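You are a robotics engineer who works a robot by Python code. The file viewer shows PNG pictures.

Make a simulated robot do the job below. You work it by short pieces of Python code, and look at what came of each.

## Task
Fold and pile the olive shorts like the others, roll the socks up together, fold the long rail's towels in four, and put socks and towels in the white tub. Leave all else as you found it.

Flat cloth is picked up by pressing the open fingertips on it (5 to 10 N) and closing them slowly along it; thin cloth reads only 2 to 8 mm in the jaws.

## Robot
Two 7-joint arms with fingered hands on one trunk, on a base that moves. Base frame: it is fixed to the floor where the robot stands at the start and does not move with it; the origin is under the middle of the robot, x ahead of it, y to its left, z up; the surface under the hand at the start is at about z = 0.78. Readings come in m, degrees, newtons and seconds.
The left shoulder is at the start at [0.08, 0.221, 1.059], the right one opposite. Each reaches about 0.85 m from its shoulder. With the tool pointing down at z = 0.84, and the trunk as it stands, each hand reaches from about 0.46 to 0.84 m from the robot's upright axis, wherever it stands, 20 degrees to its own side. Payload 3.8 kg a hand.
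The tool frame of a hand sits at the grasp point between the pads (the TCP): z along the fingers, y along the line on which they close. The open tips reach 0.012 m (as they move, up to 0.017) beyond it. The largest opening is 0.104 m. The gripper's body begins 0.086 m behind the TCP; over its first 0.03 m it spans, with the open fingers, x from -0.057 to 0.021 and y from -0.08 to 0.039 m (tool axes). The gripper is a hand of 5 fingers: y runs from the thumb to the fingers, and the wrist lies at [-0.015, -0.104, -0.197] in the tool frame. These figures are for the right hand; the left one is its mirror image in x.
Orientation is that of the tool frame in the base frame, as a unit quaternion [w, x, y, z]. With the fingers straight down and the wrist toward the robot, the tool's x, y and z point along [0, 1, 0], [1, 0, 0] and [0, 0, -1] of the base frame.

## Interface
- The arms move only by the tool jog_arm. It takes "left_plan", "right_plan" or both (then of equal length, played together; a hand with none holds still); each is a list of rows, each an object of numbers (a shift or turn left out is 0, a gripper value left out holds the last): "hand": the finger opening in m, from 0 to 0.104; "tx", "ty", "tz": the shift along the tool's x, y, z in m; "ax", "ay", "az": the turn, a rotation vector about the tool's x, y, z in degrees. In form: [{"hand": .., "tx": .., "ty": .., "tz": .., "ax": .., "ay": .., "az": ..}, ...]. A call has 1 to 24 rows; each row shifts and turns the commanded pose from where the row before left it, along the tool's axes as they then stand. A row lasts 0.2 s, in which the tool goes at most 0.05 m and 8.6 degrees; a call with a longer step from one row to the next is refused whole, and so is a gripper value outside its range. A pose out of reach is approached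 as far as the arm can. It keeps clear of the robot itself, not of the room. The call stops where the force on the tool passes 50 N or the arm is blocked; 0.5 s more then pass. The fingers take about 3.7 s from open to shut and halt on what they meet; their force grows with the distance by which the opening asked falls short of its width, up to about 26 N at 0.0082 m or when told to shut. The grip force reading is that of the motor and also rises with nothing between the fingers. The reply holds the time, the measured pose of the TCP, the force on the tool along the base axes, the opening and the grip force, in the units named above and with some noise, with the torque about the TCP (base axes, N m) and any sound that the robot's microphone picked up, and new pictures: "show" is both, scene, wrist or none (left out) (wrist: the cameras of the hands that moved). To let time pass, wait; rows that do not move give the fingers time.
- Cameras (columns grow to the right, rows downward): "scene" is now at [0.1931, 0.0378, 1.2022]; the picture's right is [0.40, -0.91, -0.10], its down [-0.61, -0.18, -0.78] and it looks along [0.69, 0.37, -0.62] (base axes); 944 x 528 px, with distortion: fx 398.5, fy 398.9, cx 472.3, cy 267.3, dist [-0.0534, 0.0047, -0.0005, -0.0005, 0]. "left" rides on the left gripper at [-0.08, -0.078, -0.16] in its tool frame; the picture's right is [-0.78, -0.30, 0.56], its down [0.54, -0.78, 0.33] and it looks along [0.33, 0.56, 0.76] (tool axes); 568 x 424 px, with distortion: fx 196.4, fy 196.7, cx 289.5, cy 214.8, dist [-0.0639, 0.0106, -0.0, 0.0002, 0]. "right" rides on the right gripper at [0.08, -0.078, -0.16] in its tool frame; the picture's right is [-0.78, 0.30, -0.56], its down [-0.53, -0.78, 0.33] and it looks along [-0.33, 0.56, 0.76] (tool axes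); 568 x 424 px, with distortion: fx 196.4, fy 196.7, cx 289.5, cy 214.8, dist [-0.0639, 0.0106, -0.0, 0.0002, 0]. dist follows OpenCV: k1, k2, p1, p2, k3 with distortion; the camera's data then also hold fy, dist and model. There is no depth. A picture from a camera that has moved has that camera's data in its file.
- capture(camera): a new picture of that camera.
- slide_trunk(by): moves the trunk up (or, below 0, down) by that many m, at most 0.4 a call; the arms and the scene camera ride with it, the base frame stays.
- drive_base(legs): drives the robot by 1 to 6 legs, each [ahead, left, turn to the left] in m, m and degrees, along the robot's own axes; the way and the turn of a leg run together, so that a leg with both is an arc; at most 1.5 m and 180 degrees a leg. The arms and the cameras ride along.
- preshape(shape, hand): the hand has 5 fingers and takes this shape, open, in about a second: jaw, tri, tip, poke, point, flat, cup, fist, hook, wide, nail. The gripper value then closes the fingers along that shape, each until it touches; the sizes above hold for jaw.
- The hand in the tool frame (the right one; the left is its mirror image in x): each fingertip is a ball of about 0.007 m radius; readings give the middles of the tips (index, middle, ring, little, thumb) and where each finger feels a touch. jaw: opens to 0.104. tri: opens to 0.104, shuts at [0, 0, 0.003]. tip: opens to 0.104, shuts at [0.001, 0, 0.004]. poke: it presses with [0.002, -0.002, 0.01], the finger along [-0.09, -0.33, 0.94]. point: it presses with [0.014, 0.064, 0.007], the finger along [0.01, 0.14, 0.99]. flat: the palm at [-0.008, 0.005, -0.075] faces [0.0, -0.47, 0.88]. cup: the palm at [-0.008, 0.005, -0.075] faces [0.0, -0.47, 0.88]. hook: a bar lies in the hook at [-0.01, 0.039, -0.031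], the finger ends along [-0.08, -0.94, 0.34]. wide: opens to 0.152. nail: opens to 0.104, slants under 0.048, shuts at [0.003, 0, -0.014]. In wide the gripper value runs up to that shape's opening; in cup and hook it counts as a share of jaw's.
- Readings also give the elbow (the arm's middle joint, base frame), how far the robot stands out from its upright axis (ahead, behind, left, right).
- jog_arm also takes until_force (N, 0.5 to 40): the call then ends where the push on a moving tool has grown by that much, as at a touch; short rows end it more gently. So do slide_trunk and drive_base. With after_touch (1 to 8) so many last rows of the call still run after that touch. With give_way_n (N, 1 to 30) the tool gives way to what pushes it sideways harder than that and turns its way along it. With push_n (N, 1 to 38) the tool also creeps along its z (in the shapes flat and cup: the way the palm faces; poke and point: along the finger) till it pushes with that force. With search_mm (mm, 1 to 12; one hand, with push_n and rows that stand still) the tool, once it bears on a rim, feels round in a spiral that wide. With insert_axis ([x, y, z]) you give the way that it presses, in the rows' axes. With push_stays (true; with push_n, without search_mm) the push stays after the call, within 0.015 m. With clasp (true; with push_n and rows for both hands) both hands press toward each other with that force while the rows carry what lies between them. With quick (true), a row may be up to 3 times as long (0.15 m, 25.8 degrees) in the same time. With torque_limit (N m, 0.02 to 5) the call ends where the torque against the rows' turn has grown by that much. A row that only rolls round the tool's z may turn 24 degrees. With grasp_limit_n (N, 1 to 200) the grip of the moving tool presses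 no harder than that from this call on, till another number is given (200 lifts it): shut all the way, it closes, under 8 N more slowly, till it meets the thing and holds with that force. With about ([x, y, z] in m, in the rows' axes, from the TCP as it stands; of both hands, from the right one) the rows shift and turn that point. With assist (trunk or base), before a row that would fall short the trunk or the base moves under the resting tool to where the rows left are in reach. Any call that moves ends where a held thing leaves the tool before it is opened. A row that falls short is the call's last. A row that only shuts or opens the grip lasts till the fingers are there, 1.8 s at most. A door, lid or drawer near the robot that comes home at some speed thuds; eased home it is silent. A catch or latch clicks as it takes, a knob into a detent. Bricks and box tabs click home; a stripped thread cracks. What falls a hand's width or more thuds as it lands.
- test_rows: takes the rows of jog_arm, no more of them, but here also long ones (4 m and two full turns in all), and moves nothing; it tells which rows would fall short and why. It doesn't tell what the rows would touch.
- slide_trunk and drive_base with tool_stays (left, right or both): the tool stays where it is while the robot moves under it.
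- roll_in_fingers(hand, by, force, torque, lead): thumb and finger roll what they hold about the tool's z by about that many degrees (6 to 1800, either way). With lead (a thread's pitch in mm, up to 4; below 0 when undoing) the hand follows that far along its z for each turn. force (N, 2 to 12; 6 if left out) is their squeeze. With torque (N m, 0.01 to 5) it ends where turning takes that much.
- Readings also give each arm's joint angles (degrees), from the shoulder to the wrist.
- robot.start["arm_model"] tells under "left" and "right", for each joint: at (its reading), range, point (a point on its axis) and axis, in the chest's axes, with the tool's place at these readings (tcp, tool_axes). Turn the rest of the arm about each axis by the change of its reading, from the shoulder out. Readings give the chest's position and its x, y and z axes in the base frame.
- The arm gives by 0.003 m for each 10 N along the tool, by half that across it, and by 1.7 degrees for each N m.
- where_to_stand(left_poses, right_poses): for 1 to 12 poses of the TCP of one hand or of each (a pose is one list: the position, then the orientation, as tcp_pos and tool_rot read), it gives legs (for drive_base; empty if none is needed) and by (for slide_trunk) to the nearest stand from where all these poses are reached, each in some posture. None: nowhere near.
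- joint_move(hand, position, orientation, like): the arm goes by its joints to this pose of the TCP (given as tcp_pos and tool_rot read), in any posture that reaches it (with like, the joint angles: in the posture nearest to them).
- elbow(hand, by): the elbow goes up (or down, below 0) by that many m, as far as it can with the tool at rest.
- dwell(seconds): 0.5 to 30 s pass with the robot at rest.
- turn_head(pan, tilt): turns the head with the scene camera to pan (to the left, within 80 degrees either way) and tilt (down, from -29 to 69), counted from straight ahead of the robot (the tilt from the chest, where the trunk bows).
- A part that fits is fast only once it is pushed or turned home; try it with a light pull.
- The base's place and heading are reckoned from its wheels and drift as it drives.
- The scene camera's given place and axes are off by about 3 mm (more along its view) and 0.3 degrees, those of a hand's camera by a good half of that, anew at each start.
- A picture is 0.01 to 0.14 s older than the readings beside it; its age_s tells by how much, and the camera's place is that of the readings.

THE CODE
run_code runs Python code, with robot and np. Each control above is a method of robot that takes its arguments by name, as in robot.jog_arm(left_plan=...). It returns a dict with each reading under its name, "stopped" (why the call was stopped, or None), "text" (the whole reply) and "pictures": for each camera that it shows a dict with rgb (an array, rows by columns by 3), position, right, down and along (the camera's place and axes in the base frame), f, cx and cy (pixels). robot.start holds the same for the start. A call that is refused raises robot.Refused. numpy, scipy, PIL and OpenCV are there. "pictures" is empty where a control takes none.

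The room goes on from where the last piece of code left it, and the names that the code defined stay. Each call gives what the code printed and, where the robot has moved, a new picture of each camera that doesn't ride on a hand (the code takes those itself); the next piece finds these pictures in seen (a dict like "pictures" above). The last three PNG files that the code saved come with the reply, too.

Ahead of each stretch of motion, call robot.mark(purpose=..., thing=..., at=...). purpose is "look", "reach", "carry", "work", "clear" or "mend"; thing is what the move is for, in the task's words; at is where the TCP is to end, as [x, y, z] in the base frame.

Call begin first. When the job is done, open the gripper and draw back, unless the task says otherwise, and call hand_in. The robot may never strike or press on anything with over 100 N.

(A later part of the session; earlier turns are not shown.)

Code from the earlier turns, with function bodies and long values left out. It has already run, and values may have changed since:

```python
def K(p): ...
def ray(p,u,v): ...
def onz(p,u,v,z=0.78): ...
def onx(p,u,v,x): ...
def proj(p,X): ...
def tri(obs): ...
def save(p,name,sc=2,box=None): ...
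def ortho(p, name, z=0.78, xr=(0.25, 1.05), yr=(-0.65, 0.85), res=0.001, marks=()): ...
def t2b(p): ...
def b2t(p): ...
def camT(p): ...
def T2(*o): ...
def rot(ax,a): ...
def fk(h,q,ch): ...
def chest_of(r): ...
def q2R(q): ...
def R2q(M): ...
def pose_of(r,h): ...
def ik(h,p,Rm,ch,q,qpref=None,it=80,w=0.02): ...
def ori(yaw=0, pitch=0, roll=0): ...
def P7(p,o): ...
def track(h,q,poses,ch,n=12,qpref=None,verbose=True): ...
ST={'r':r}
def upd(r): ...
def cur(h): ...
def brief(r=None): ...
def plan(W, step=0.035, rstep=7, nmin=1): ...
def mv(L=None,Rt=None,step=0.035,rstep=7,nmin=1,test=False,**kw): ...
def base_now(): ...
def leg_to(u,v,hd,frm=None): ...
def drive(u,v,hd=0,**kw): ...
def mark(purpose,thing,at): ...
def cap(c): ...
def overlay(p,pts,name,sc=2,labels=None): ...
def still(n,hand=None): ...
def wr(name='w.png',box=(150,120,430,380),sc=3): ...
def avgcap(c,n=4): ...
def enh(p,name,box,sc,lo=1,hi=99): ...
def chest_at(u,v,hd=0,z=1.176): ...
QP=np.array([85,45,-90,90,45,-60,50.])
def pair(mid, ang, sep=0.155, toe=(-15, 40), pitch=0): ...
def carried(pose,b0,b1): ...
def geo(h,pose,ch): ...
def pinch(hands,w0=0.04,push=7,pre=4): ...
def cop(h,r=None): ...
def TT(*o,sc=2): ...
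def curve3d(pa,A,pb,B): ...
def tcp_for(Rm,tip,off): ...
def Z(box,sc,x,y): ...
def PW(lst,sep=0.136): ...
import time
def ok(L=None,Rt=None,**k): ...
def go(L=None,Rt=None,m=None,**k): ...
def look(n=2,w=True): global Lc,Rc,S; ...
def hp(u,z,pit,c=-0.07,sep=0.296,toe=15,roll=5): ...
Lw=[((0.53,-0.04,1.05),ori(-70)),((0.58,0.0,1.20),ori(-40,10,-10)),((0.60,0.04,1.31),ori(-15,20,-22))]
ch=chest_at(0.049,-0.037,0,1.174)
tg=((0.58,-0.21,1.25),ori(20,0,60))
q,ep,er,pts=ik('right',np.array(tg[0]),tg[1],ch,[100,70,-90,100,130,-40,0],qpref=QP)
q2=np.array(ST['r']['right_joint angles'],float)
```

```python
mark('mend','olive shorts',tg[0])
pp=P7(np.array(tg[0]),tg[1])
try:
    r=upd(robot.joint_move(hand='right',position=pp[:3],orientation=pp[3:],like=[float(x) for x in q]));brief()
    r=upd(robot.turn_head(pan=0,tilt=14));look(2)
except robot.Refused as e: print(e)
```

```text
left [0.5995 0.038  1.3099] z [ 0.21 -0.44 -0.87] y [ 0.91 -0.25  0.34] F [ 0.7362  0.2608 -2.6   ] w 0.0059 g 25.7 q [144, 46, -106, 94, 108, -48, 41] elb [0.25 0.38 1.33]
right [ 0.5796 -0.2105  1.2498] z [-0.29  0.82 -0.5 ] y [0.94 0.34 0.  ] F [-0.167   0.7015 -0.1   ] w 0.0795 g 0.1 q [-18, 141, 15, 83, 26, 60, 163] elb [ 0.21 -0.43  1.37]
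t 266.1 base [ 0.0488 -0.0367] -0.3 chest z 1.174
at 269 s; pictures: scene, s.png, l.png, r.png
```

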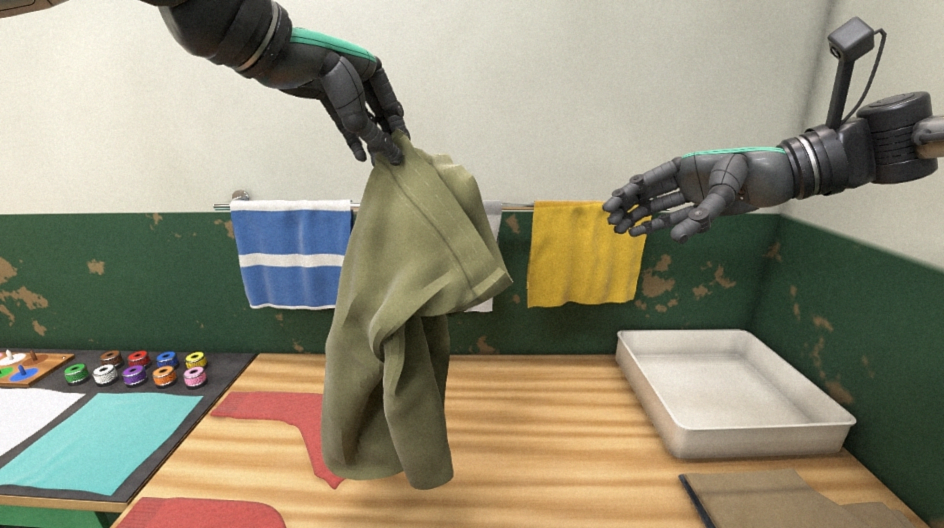

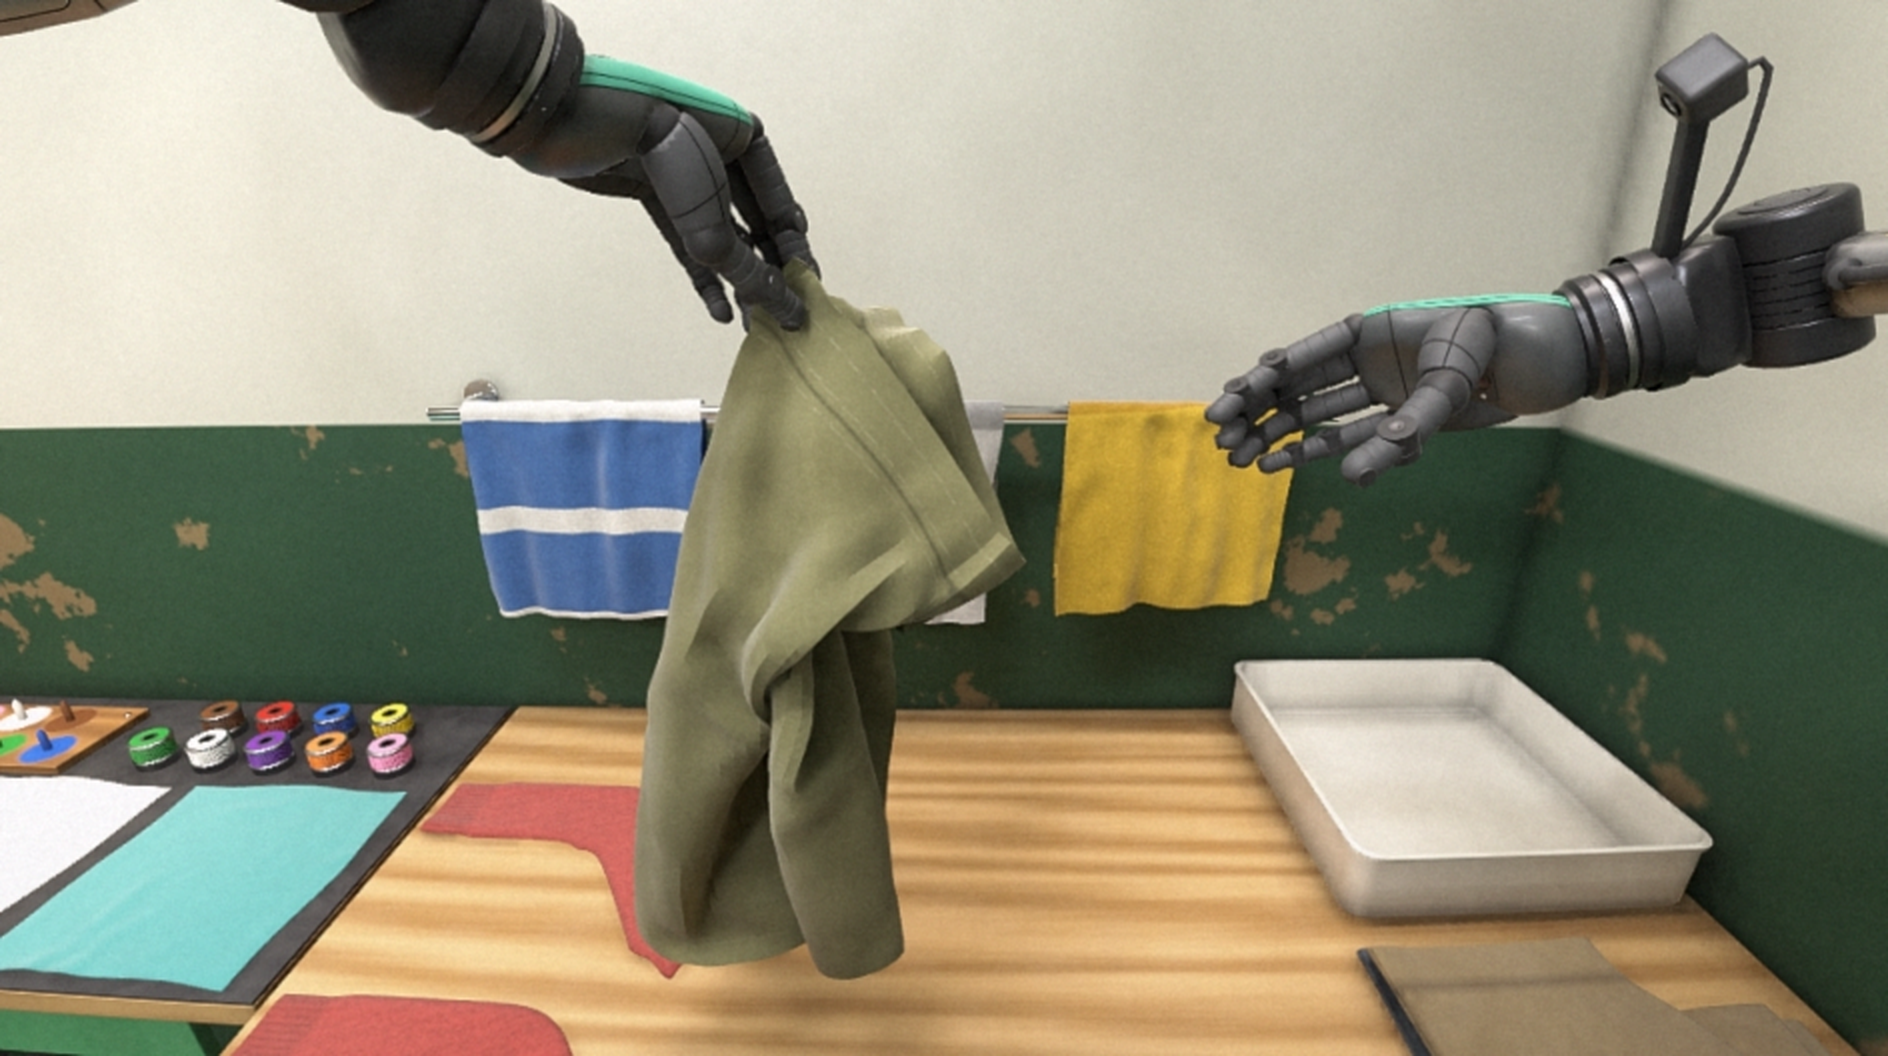

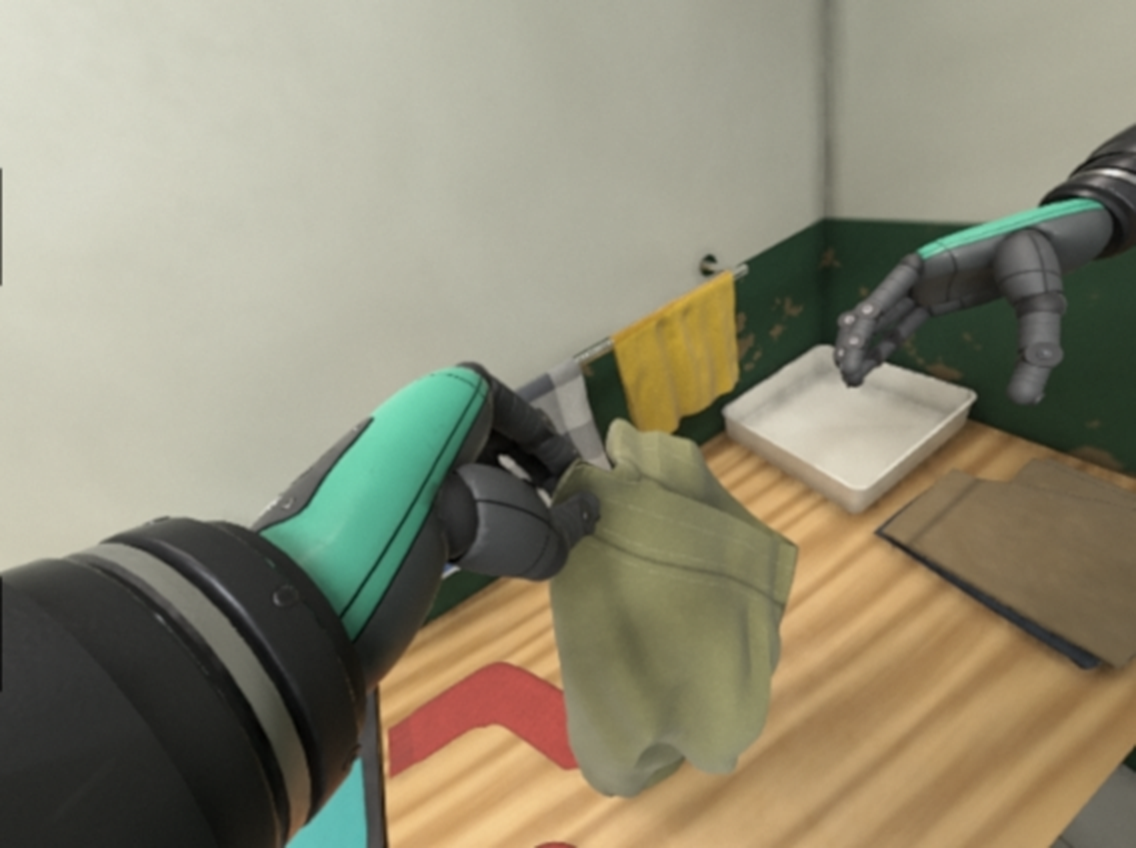

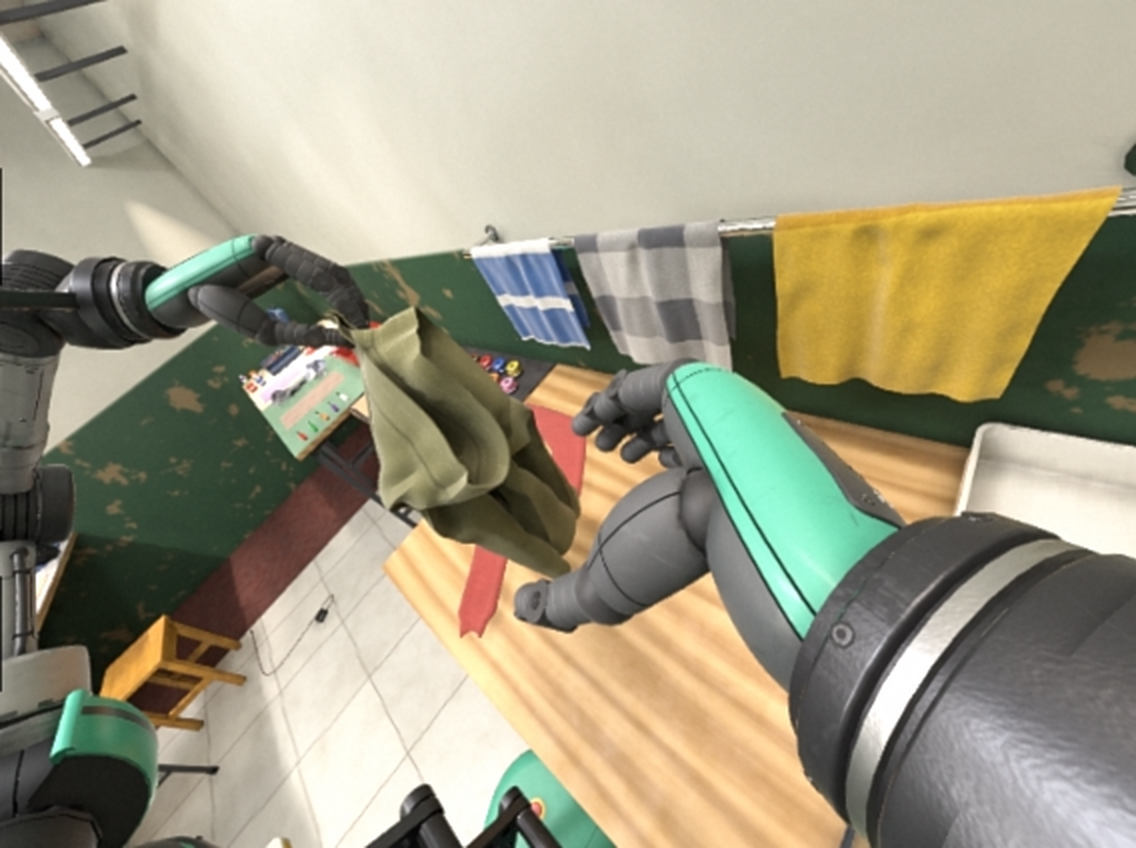

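```python
time.sleep(3)
S=avgcap('scene',3);Lc=avgcap('left',4);Rc=avgcap('right',3)
enh(S,'s.png',(350,110,540,340),5,2,98);enh(Lc,'l.png',(265,195,415,315),9,2,98);enh(Rc,'r.png',(155,135,300,295),7,2,98)
```

```text
at 269 s; pictures: s.png, l.png, r.png
```

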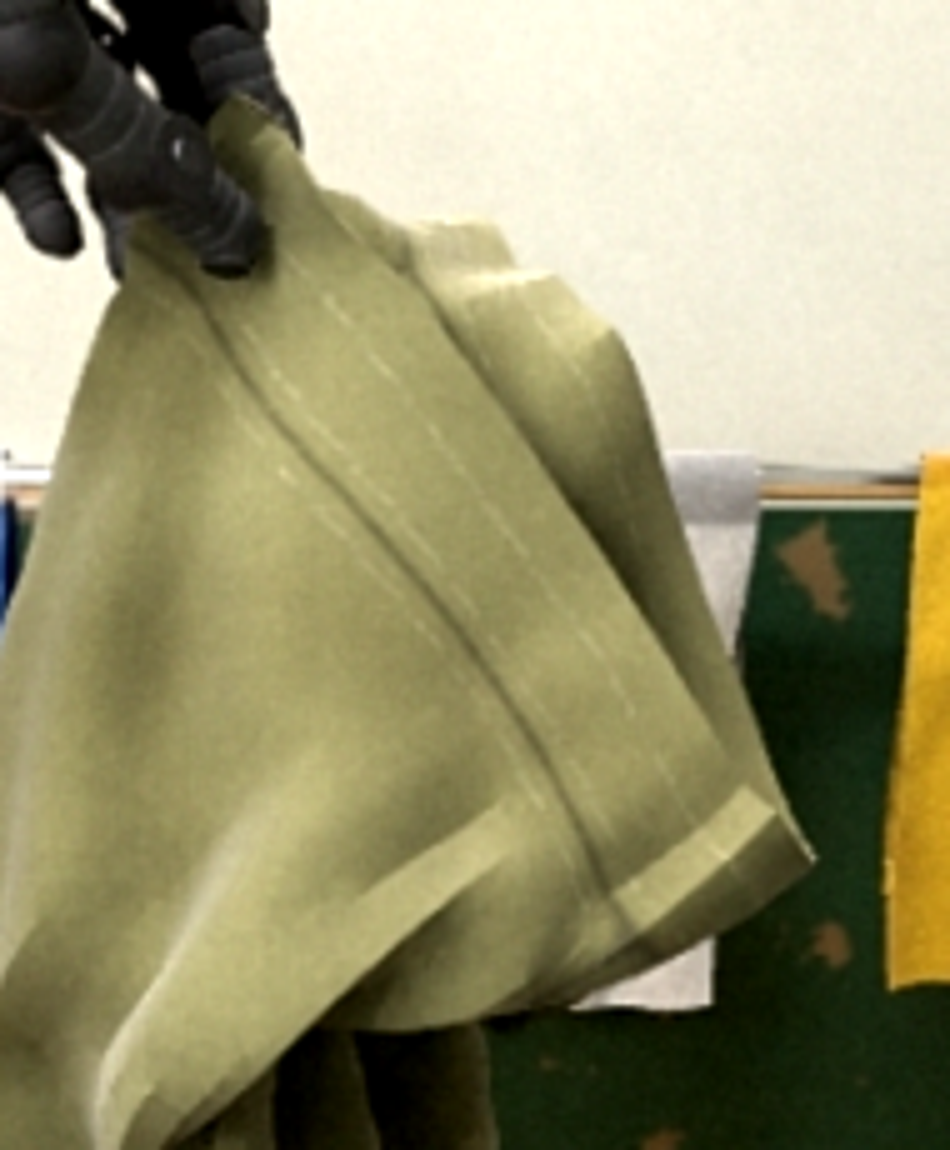

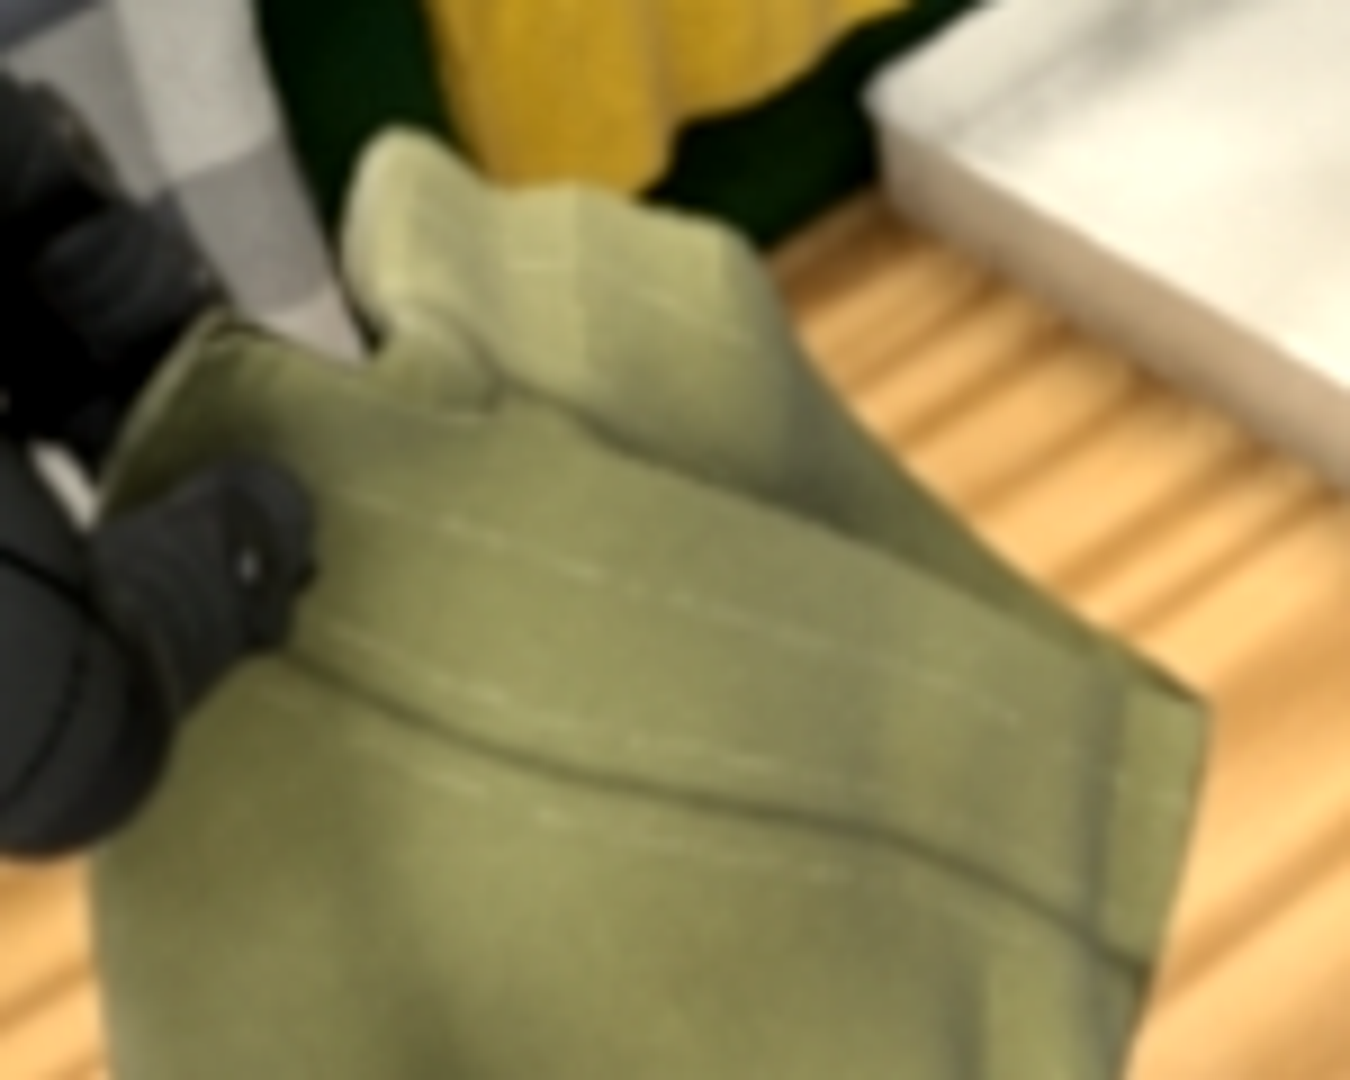

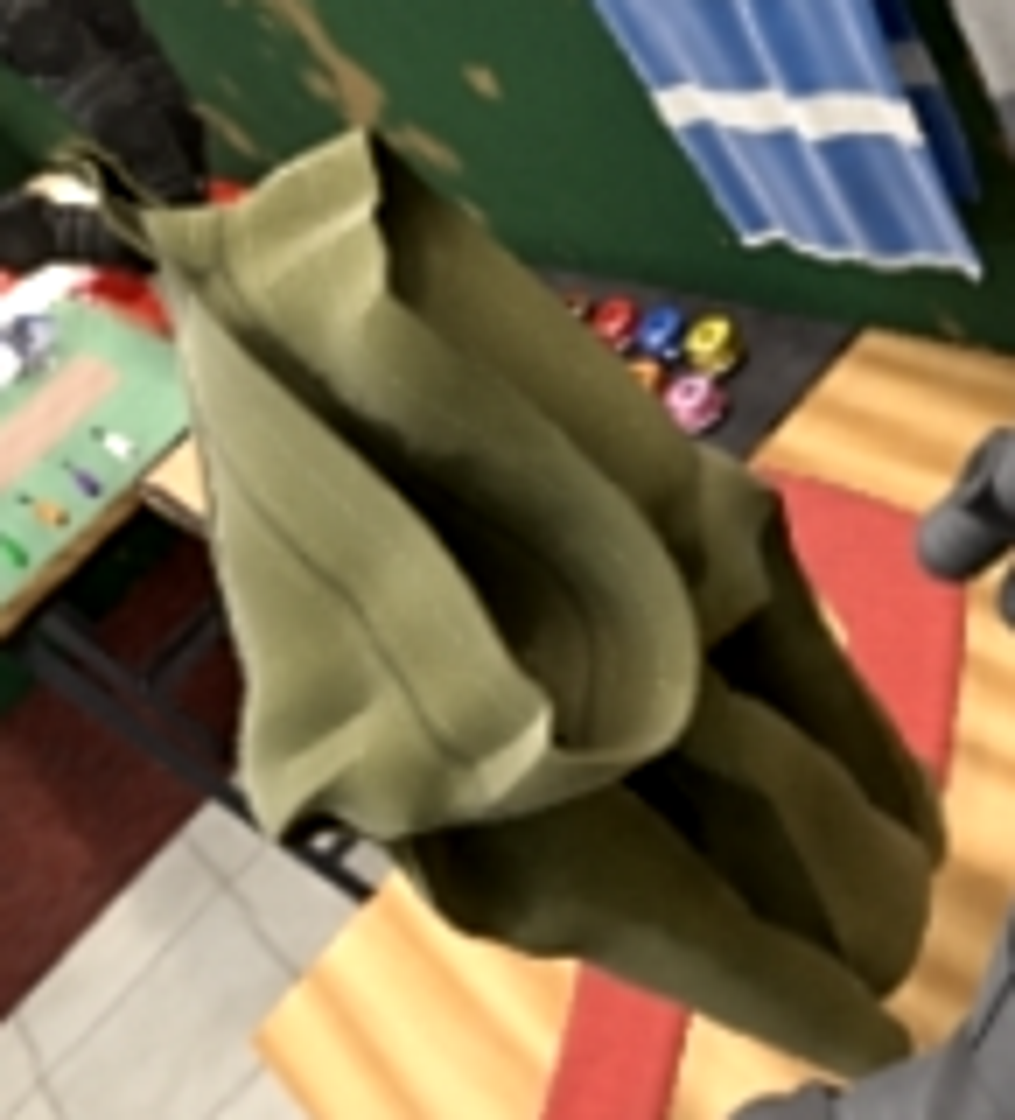

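```python
ap=TT((S,)+Z((350,110),5,495,225),(Lc,)+Z((265,195),9,400,128),(Rc,)+Z((155,135),7,362,130))
ap2=TT((S,)+Z((350,110),5,552,272),(Lc,)+Z((265,195),9,578,185),(Rc,)+Z((155,135),7,380,197))
ap3=TT((S,)+Z((350,110),5,612,328),(Lc,)+Z((265,195),9,728,225),(Rc,)+Z((155,135),7,388,285))
sm=TT((S,)+Z((350,110),5,410,262),(Lc,)+Z((265,195),9,495,375),(Rc,)+Z((155,135),7,215,270))
q2=np.array(ST['r']['right_joint angles'],float)
seq=[((0.64,-0.12,1.33),ori(75,65)),((0.63,-0.01,1.30),ori(75,65)),((0.64,-0.2,1.2),ori(80,40)),((0.64,-0.27,1.28),ori(70,15)),((0.83,-0.25,1.28),ori(60,20,-30)),((0.44,-0.25,0.84),ori(70,10,-30))]
track('right',q2,seq,ch);print()
track('right',q,seq,ch,qpref=QP)
print(ok(None,seq,step=0.5,rstep=90))
```

```text
[ 0.6458 -0.0093  1.3057] [[0.3, -1.1], [0.5, 1.6], [0.3, -0.7]]
   [ 0.6324 -0.0236  1.296 ] [[1.8, -0.0], [-1.7, 0.1], [-0.5, 0.6]]
   [ 0.6183 -0.0365  1.2864] [[2.0, -0.3], [-1.1, 1.3], [-0.4, -0.3]]
   [0.6029 0.0052 1.3011] [[0.5, 0.1], [1.0, 2.0], [-0.1, -1.5]]
right [ 0.64 -0.12  1.33] [-47. 136.  58.  74.  39.  52.  84.] err (0, 0) elbow [ 0.29 -0.44  1.29]
right [ 0.63 -0.01  1.3 ] [-53. 143.  65.  82.  46.  38.  72.] err (0, 0) elbow [ 0.31 -0.41  1.29]
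right [ 0.64 -0.2   1.2 ] [-45. 138.  42.  64.  21.  70.  90.] err (0, 0) elbow [ 0.29 -0.44  1.29]
right [ 0.64 -0.27  1.28] [-41. 145.  55.  43. -14.  85. 118.] err (0, 0) elbow [ 0.29 -0.41  1.33]
right [ 0.83 -0.25  1.28] [-64. 145.  97.  46. -70.  49. 128.] err (np.float64(0.0459), np.float64(6.7)) elbow [ 0.34 -0.4   1.26]
right [ 0.44 -0.25  0.84] [ -49.   84.   20.  135. -144.   14.  170.] err (np.float64(0.0057), np.float64(0.7)) elbow [ 0.09 -0.55  1.14]

right [ 0.64 -0.12  1.33] [ 75.  23. -15.  75. 113. -64. -43.] err (0, 0) elbow [ 0.36 -0.37  1.09]
right [ 0.63 -0.01  1.3 ] [ 70.  15. -22.  82. 105. -53. -40.] err (0, 0) elbow [ 0.36 -0.32  1.07]
right [ 0.64 -0.2   1.2 ] [ 77.  34. -24.  65. 114. -86. -52.] err (0, 0) elbow [ 0.34 -0.41  1.11]
right [ 0.64 -0.27  1.28] [ 108.   33.  -44.   43.  102. -101.  -46.] err (0, 0) elbow [ 0.34 -0.4   1.24]
right [ 0.83 -0.25  1.28] [117.  10. -51.   6.  89. -63. -73.] err (np.float64(0.0142), np.float64(0.4)) elbow [ 0.36 -0.29  1.29]
right [ 0.44 -0.25  0.84] [  59.   26.  -11.    4.   93.  -89. -138.] err (np.float64(0.2204), np.float64(31.3)) elbow [ 0.32 -0.38  1.03]
right hand would fall short: row 5, 6 (row 5: joint 2 at its end (1 is at the shoulder); short by 0.151 m and 27.0 degrees; another posture of the arm reaches the last pose; with assist the robot looks for a place from which the rows are in reach)
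at 269 s; pictures: scene
```

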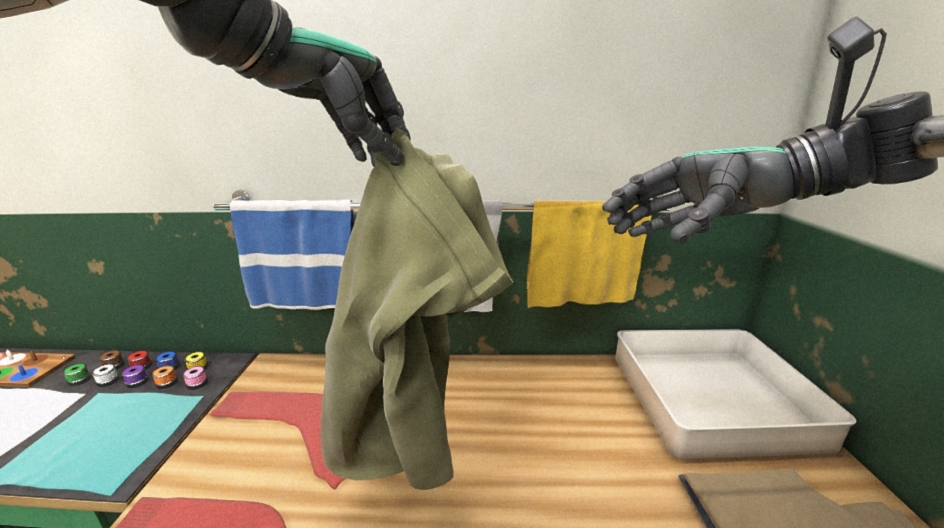

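```python
pl,Rl=cur('left')
loc={k:Rl.T@(v-pl) for k,v in dict(ap=ap,ap2=ap2,ap3=ap3,sm=sm).items()};print({k:np.round(v,3) for k,v in loc.items()})
pl2=np.array([0.58,0.05,1.26]);Rl2=rot([0,0,1],np.radians(-40))@Rl
w={k:pl2+Rl2@v for k,v in loc.items()};print({k:np.round(v,3) for k,v in w.items()})
g=w['ap2']*0.55+w['sm']*0.45+(w['ap3']-w['ap2'])*0.2;Rg=ori(85,72,0);print(g,Rg[:,2],Rg[:,1])
pre=g-Rg[:,2]*0.07
print(ok([(pl2,Rl2),(pl2,Rl2)],[(pre,Rg,0.05),(g,Rg,0.05)]))
track('right',q2,[(pre,Rg),(g,Rg)],ch)
print(ST['r']['left_fingertips']);print([np.round(pl2+Rl2@np.array(f),3) for f in ST['r']['left_fingertips']])
```

```text
{'ap': array([-0.022,  0.052,  0.034]), 'ap2': array([-0.036,  0.04 ,  0.046]), 'ap3': array([-0.049,  0.027,  0.057]), 'sm': array([-0.024,  0.008,  0.023])}
{'ap': array([ 0.585, -0.016,  1.256]), 'ap2': array([ 0.565, -0.018,  1.246]), 'ap3': array([ 0.546, -0.019,  1.237]), 'sm': array([0.561, 0.023, 1.251])}
[0.5598 0.     1.2466] [ 0.0829  0.9474 -0.309 ] [0.0269 0.3078 0.9511]
every row is in reach
right [ 0.554  -0.0663  1.2682] [-55. 128.  62.  96.  47.  52.  66.] err (0, 0) elbow [ 0.28 -0.47  1.25]
right [0.5598 0.     1.2466] [-60. 137.  66.  95.  52.  47.  57.] err (0, 0) elbow [ 0.31 -0.44  1.25]
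[[-0.0014, 0.0143, 0.0041], [0.0118, 0.0114, 0.0035], [0.0274, 0.0064, 0.0005], [0.0429, 0.0076, -0.0123], [0.0012, -0.0007, -0.0007]]
[array([0.586, 0.036, 1.262]), array([0.596, 0.045, 1.257]), array([0.606, 0.056, 1.252]), array([0.621, 0.068, 1.258]), array([0.581, 0.051, 1.26 ])]
at 269 s; pictures: scene
```

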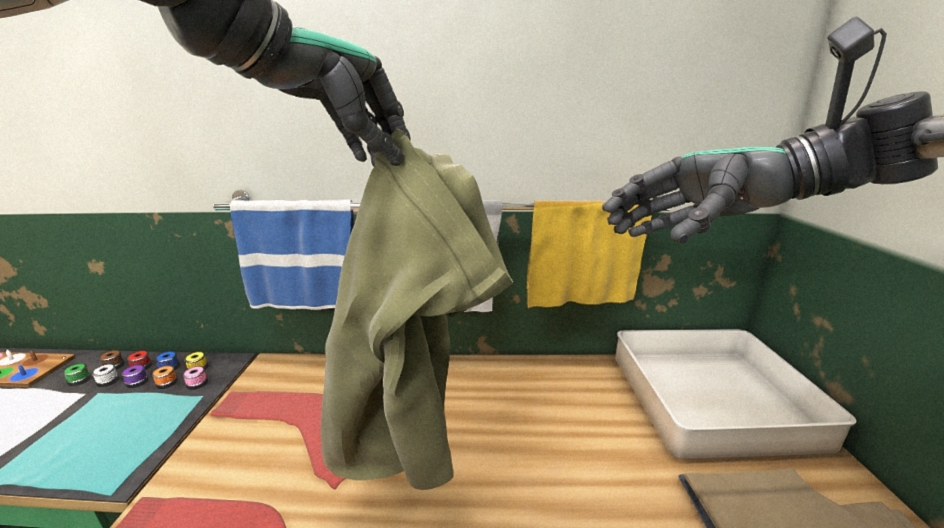

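```python
r=go([(pl2,Rl2)],[(pre,Rg,0.045)],('mend','olive shorts',g),rstep=6)
time.sleep(2)
S=avgcap('scene',2);Lc=avgcap('left',3);Rc=avgcap('right',2)
enh(S,'s.png',(330,110,620,340),5,2,98);enh(Lc,'l.png',(265,150,465,315),7,2,98);enh(Rc,'r.png',(170,150,370,340),6,2,98)
for n,p in(('S',S),('L',Lc),('R',Rc)): print(n,np.round(proj(p,[w['ap'],w['ap2'],w['ap3'],w['sm']]),1).tolist())
```

```text
left [0.5808 0.0498 1.2602] z [-0.12 -0.48 -0.87] y [ 0.54 -0.77  0.35] F [ 0.9726 -0.2531 -2.2   ] w 0.0053 g 25.4 q [120, 46, -87, 78, 141, -64, -18] elb [0.3  0.38 1.26]
right [ 0.5546 -0.0665  1.2685] z [ 0.08  0.95 -0.31] y [0.03 0.3  0.95] F [ 0.1838  0.785  -0.6   ] w 0.0448 g 0.1 q [-53, 129, 60, 95, 48, 53, 66] elb [ 0.28 -0.47  1.26]
t 272.1 base [ 0.0488 -0.0367] -0.3 chest z 1.1727
S [[453.7, 209.4], [455.5, 224.0], [455.8, 239.6], [411.5, 219.9]]
L [[311.3, 210.9], [328.9, 215.9], [346.2, 221.7], [322.1, 238.7]]
R [[281.2, 266.0], [265.9, 266.8], [248.8, 267.5], [253.4, 256.3]]
at 274 s; pictures: scene, s.png, l.png, r.png
```

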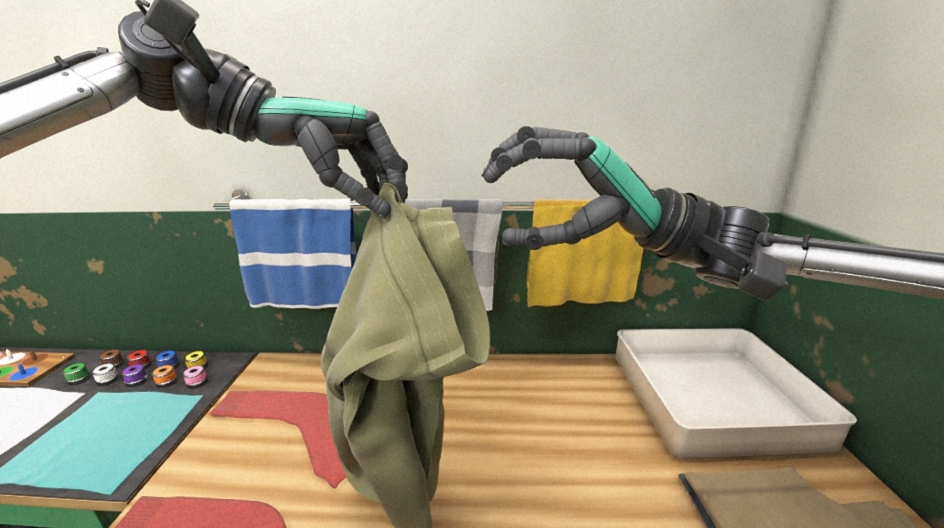

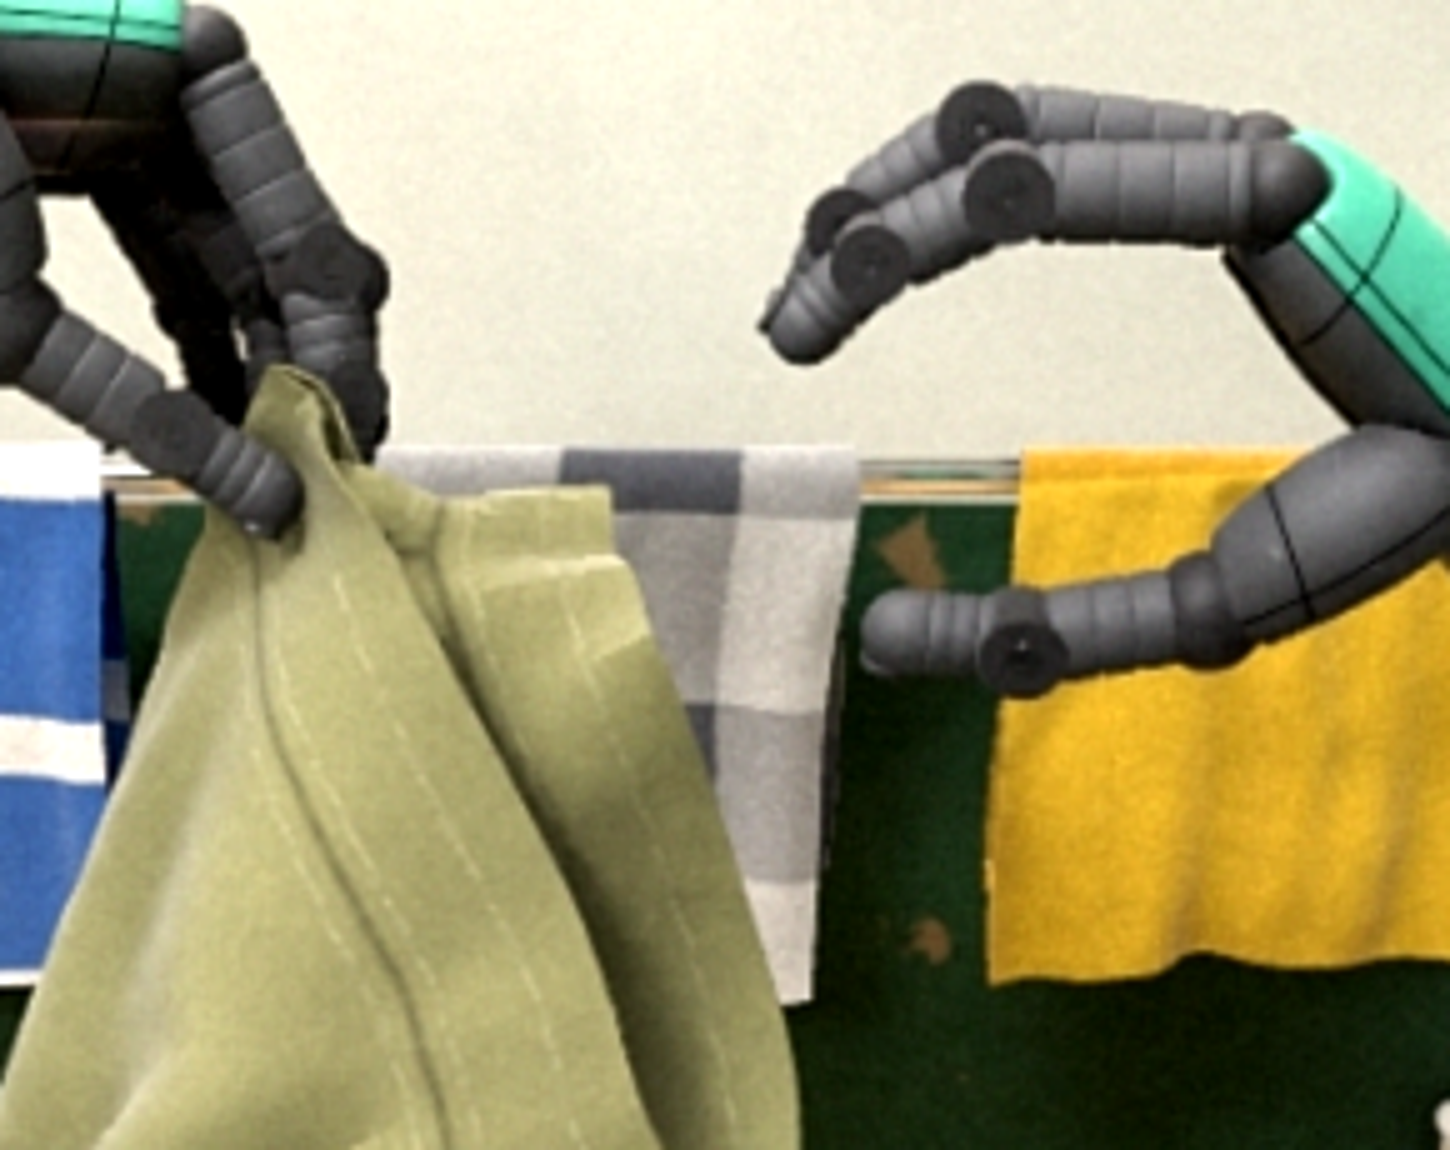

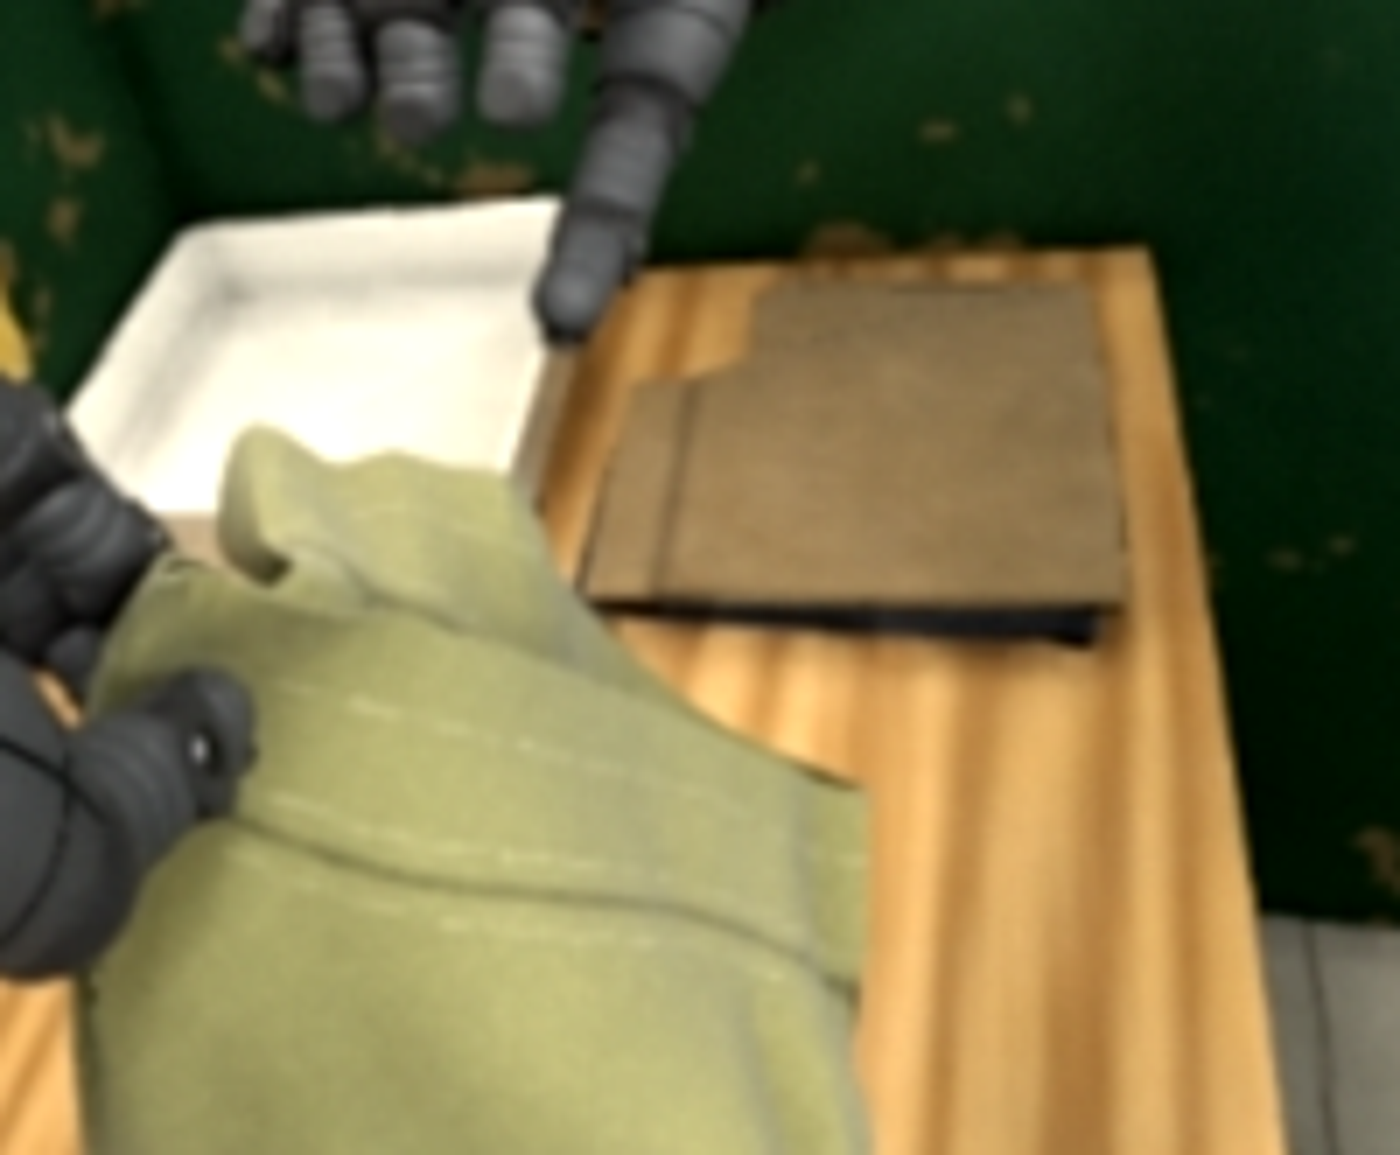

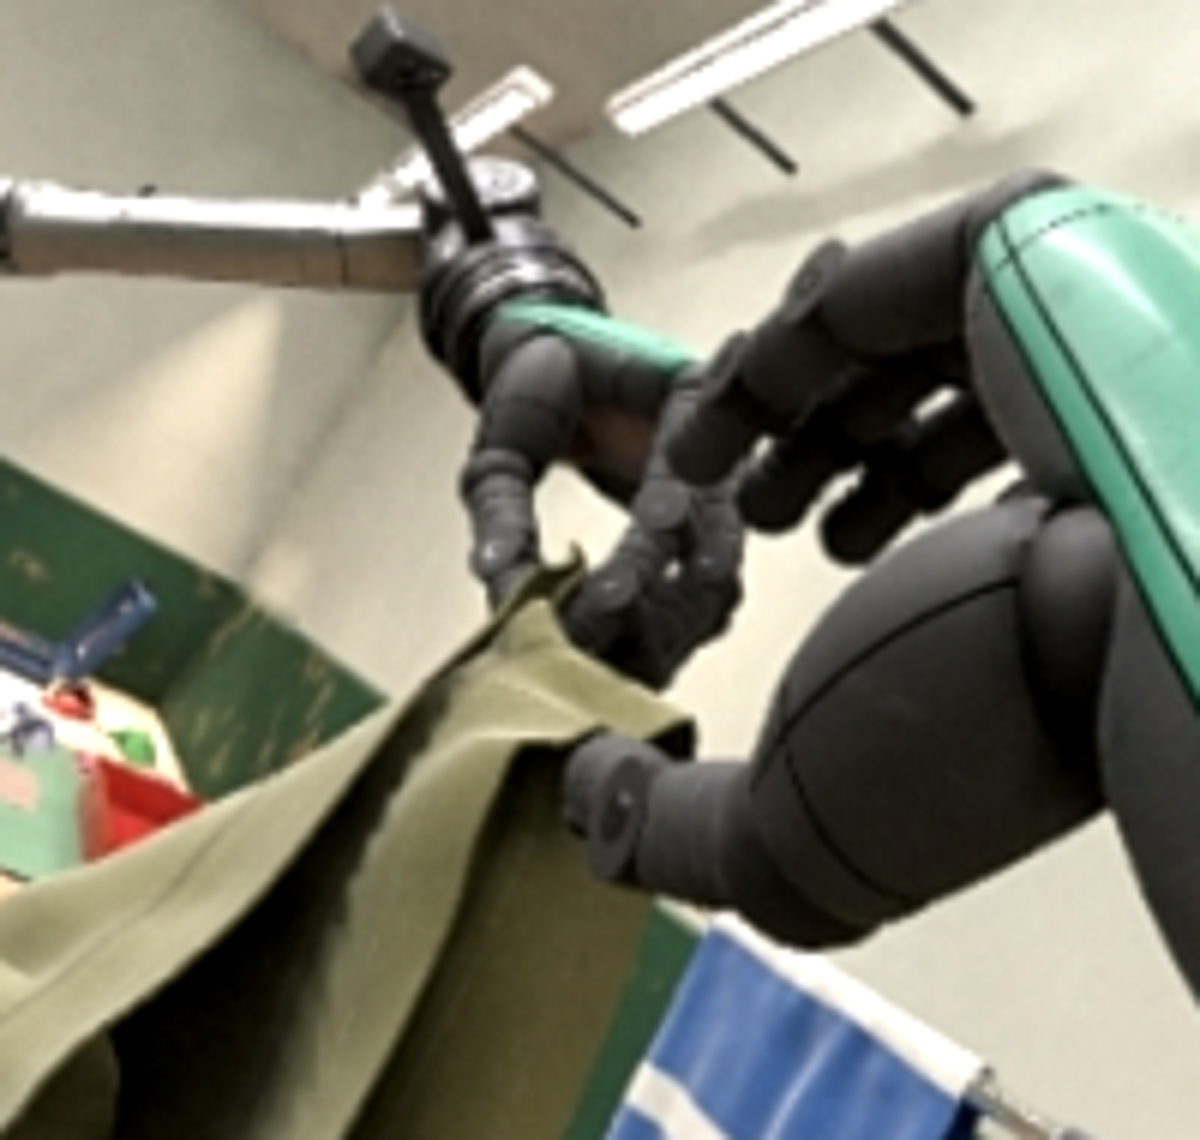

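```python
bS,bL,bR=((330,110),5),((265,150),7),((170,150),6)
a1=TT((S,)+Z(*bS,610,487),(Lc,)+Z(*bL,258,425),(Rc,)+Z(*bR,693,722))
a2=TT((S,)+Z(*bS,625,560),(Lc,)+Z(*bL,395,452),(Rc,)+Z(*bR,605,728))
a3=TT((S,)+Z(*bS,652,635),(Lc,)+Z(*bL,515,478),(Rc,)+Z(*bR,515,742))
g=a2+[-0.003,0.019,0.0]
r=go(None,[(g+[0,-0.035,0.003],Rg,0.045),(g,Rg,0.045)],step=0.02)
r=upd(robot.jog_arm(right_plan=still(2,0.0)));brief()
S=avgcap('scene',2);enh(S,'s.png',(330,110,620,340),5,2,98)
```

```text
[ 0.5959 -0.0139  1.2556] [[0.2, 0.0], [0.8, 1.4], [1.3, -0.8]]
   [ 0.5746 -0.0182  1.2457] [[0.8, 0.1], [0.3, 1.4], [0.9, -0.9]]
   [ 0.5562 -0.0237  1.2357] [[0.7, 0.4], [0.4, 1.1], [1.1, -0.9]]
left [0.5803 0.0494 1.26  ] z [-0.12 -0.48 -0.87] y [ 0.54 -0.77  0.35] F [ 0.9379 -0.3469 -2.2   ] w 0.0053 g 25.9 q [120, 46, -87, 78, 141, -64, -18] elb [0.3  0.38 1.26]
right [0.5711 0.0006 1.2458] z [ 0.08  0.95 -0.32] y [0.03 0.31 0.95] F [ 0.0206  0.6321 -0.8   ] w 0.0448 g 0.0 q [-59, 139, 64, 91, 54, 49, 58] elb [ 0.31 -0.43  1.26]
t 275.7 base [ 0.0488 -0.0367] -0.3 chest z 1.1727
left [0.5804 0.0496 1.2598] z [-0.12 -0.48 -0.87] y [ 0.54 -0.77  0.35] F [ 0.9032 -0.4407 -2.7   ] w 0.0053 g 26.3 q [120, 46, -87, 78, 141, -64, -18] elb [0.3  0.38 1.26]
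right [0.5711 0.0006 1.246 ] z [ 0.08  0.95 -0.32] y [0.03 0.31 0.95] F [-0.1323  0.7953 -0.3   ] w 0.0 g 25.8 q [-59, 139, 64, 91, 54, 49, 58] elb [ 0.31 -0.43  1.26]
t 278.4 base [ 0.0488 -0.0367] -0.3 chest z 1.1727
at 279 s; pictures: scene, s.png
```

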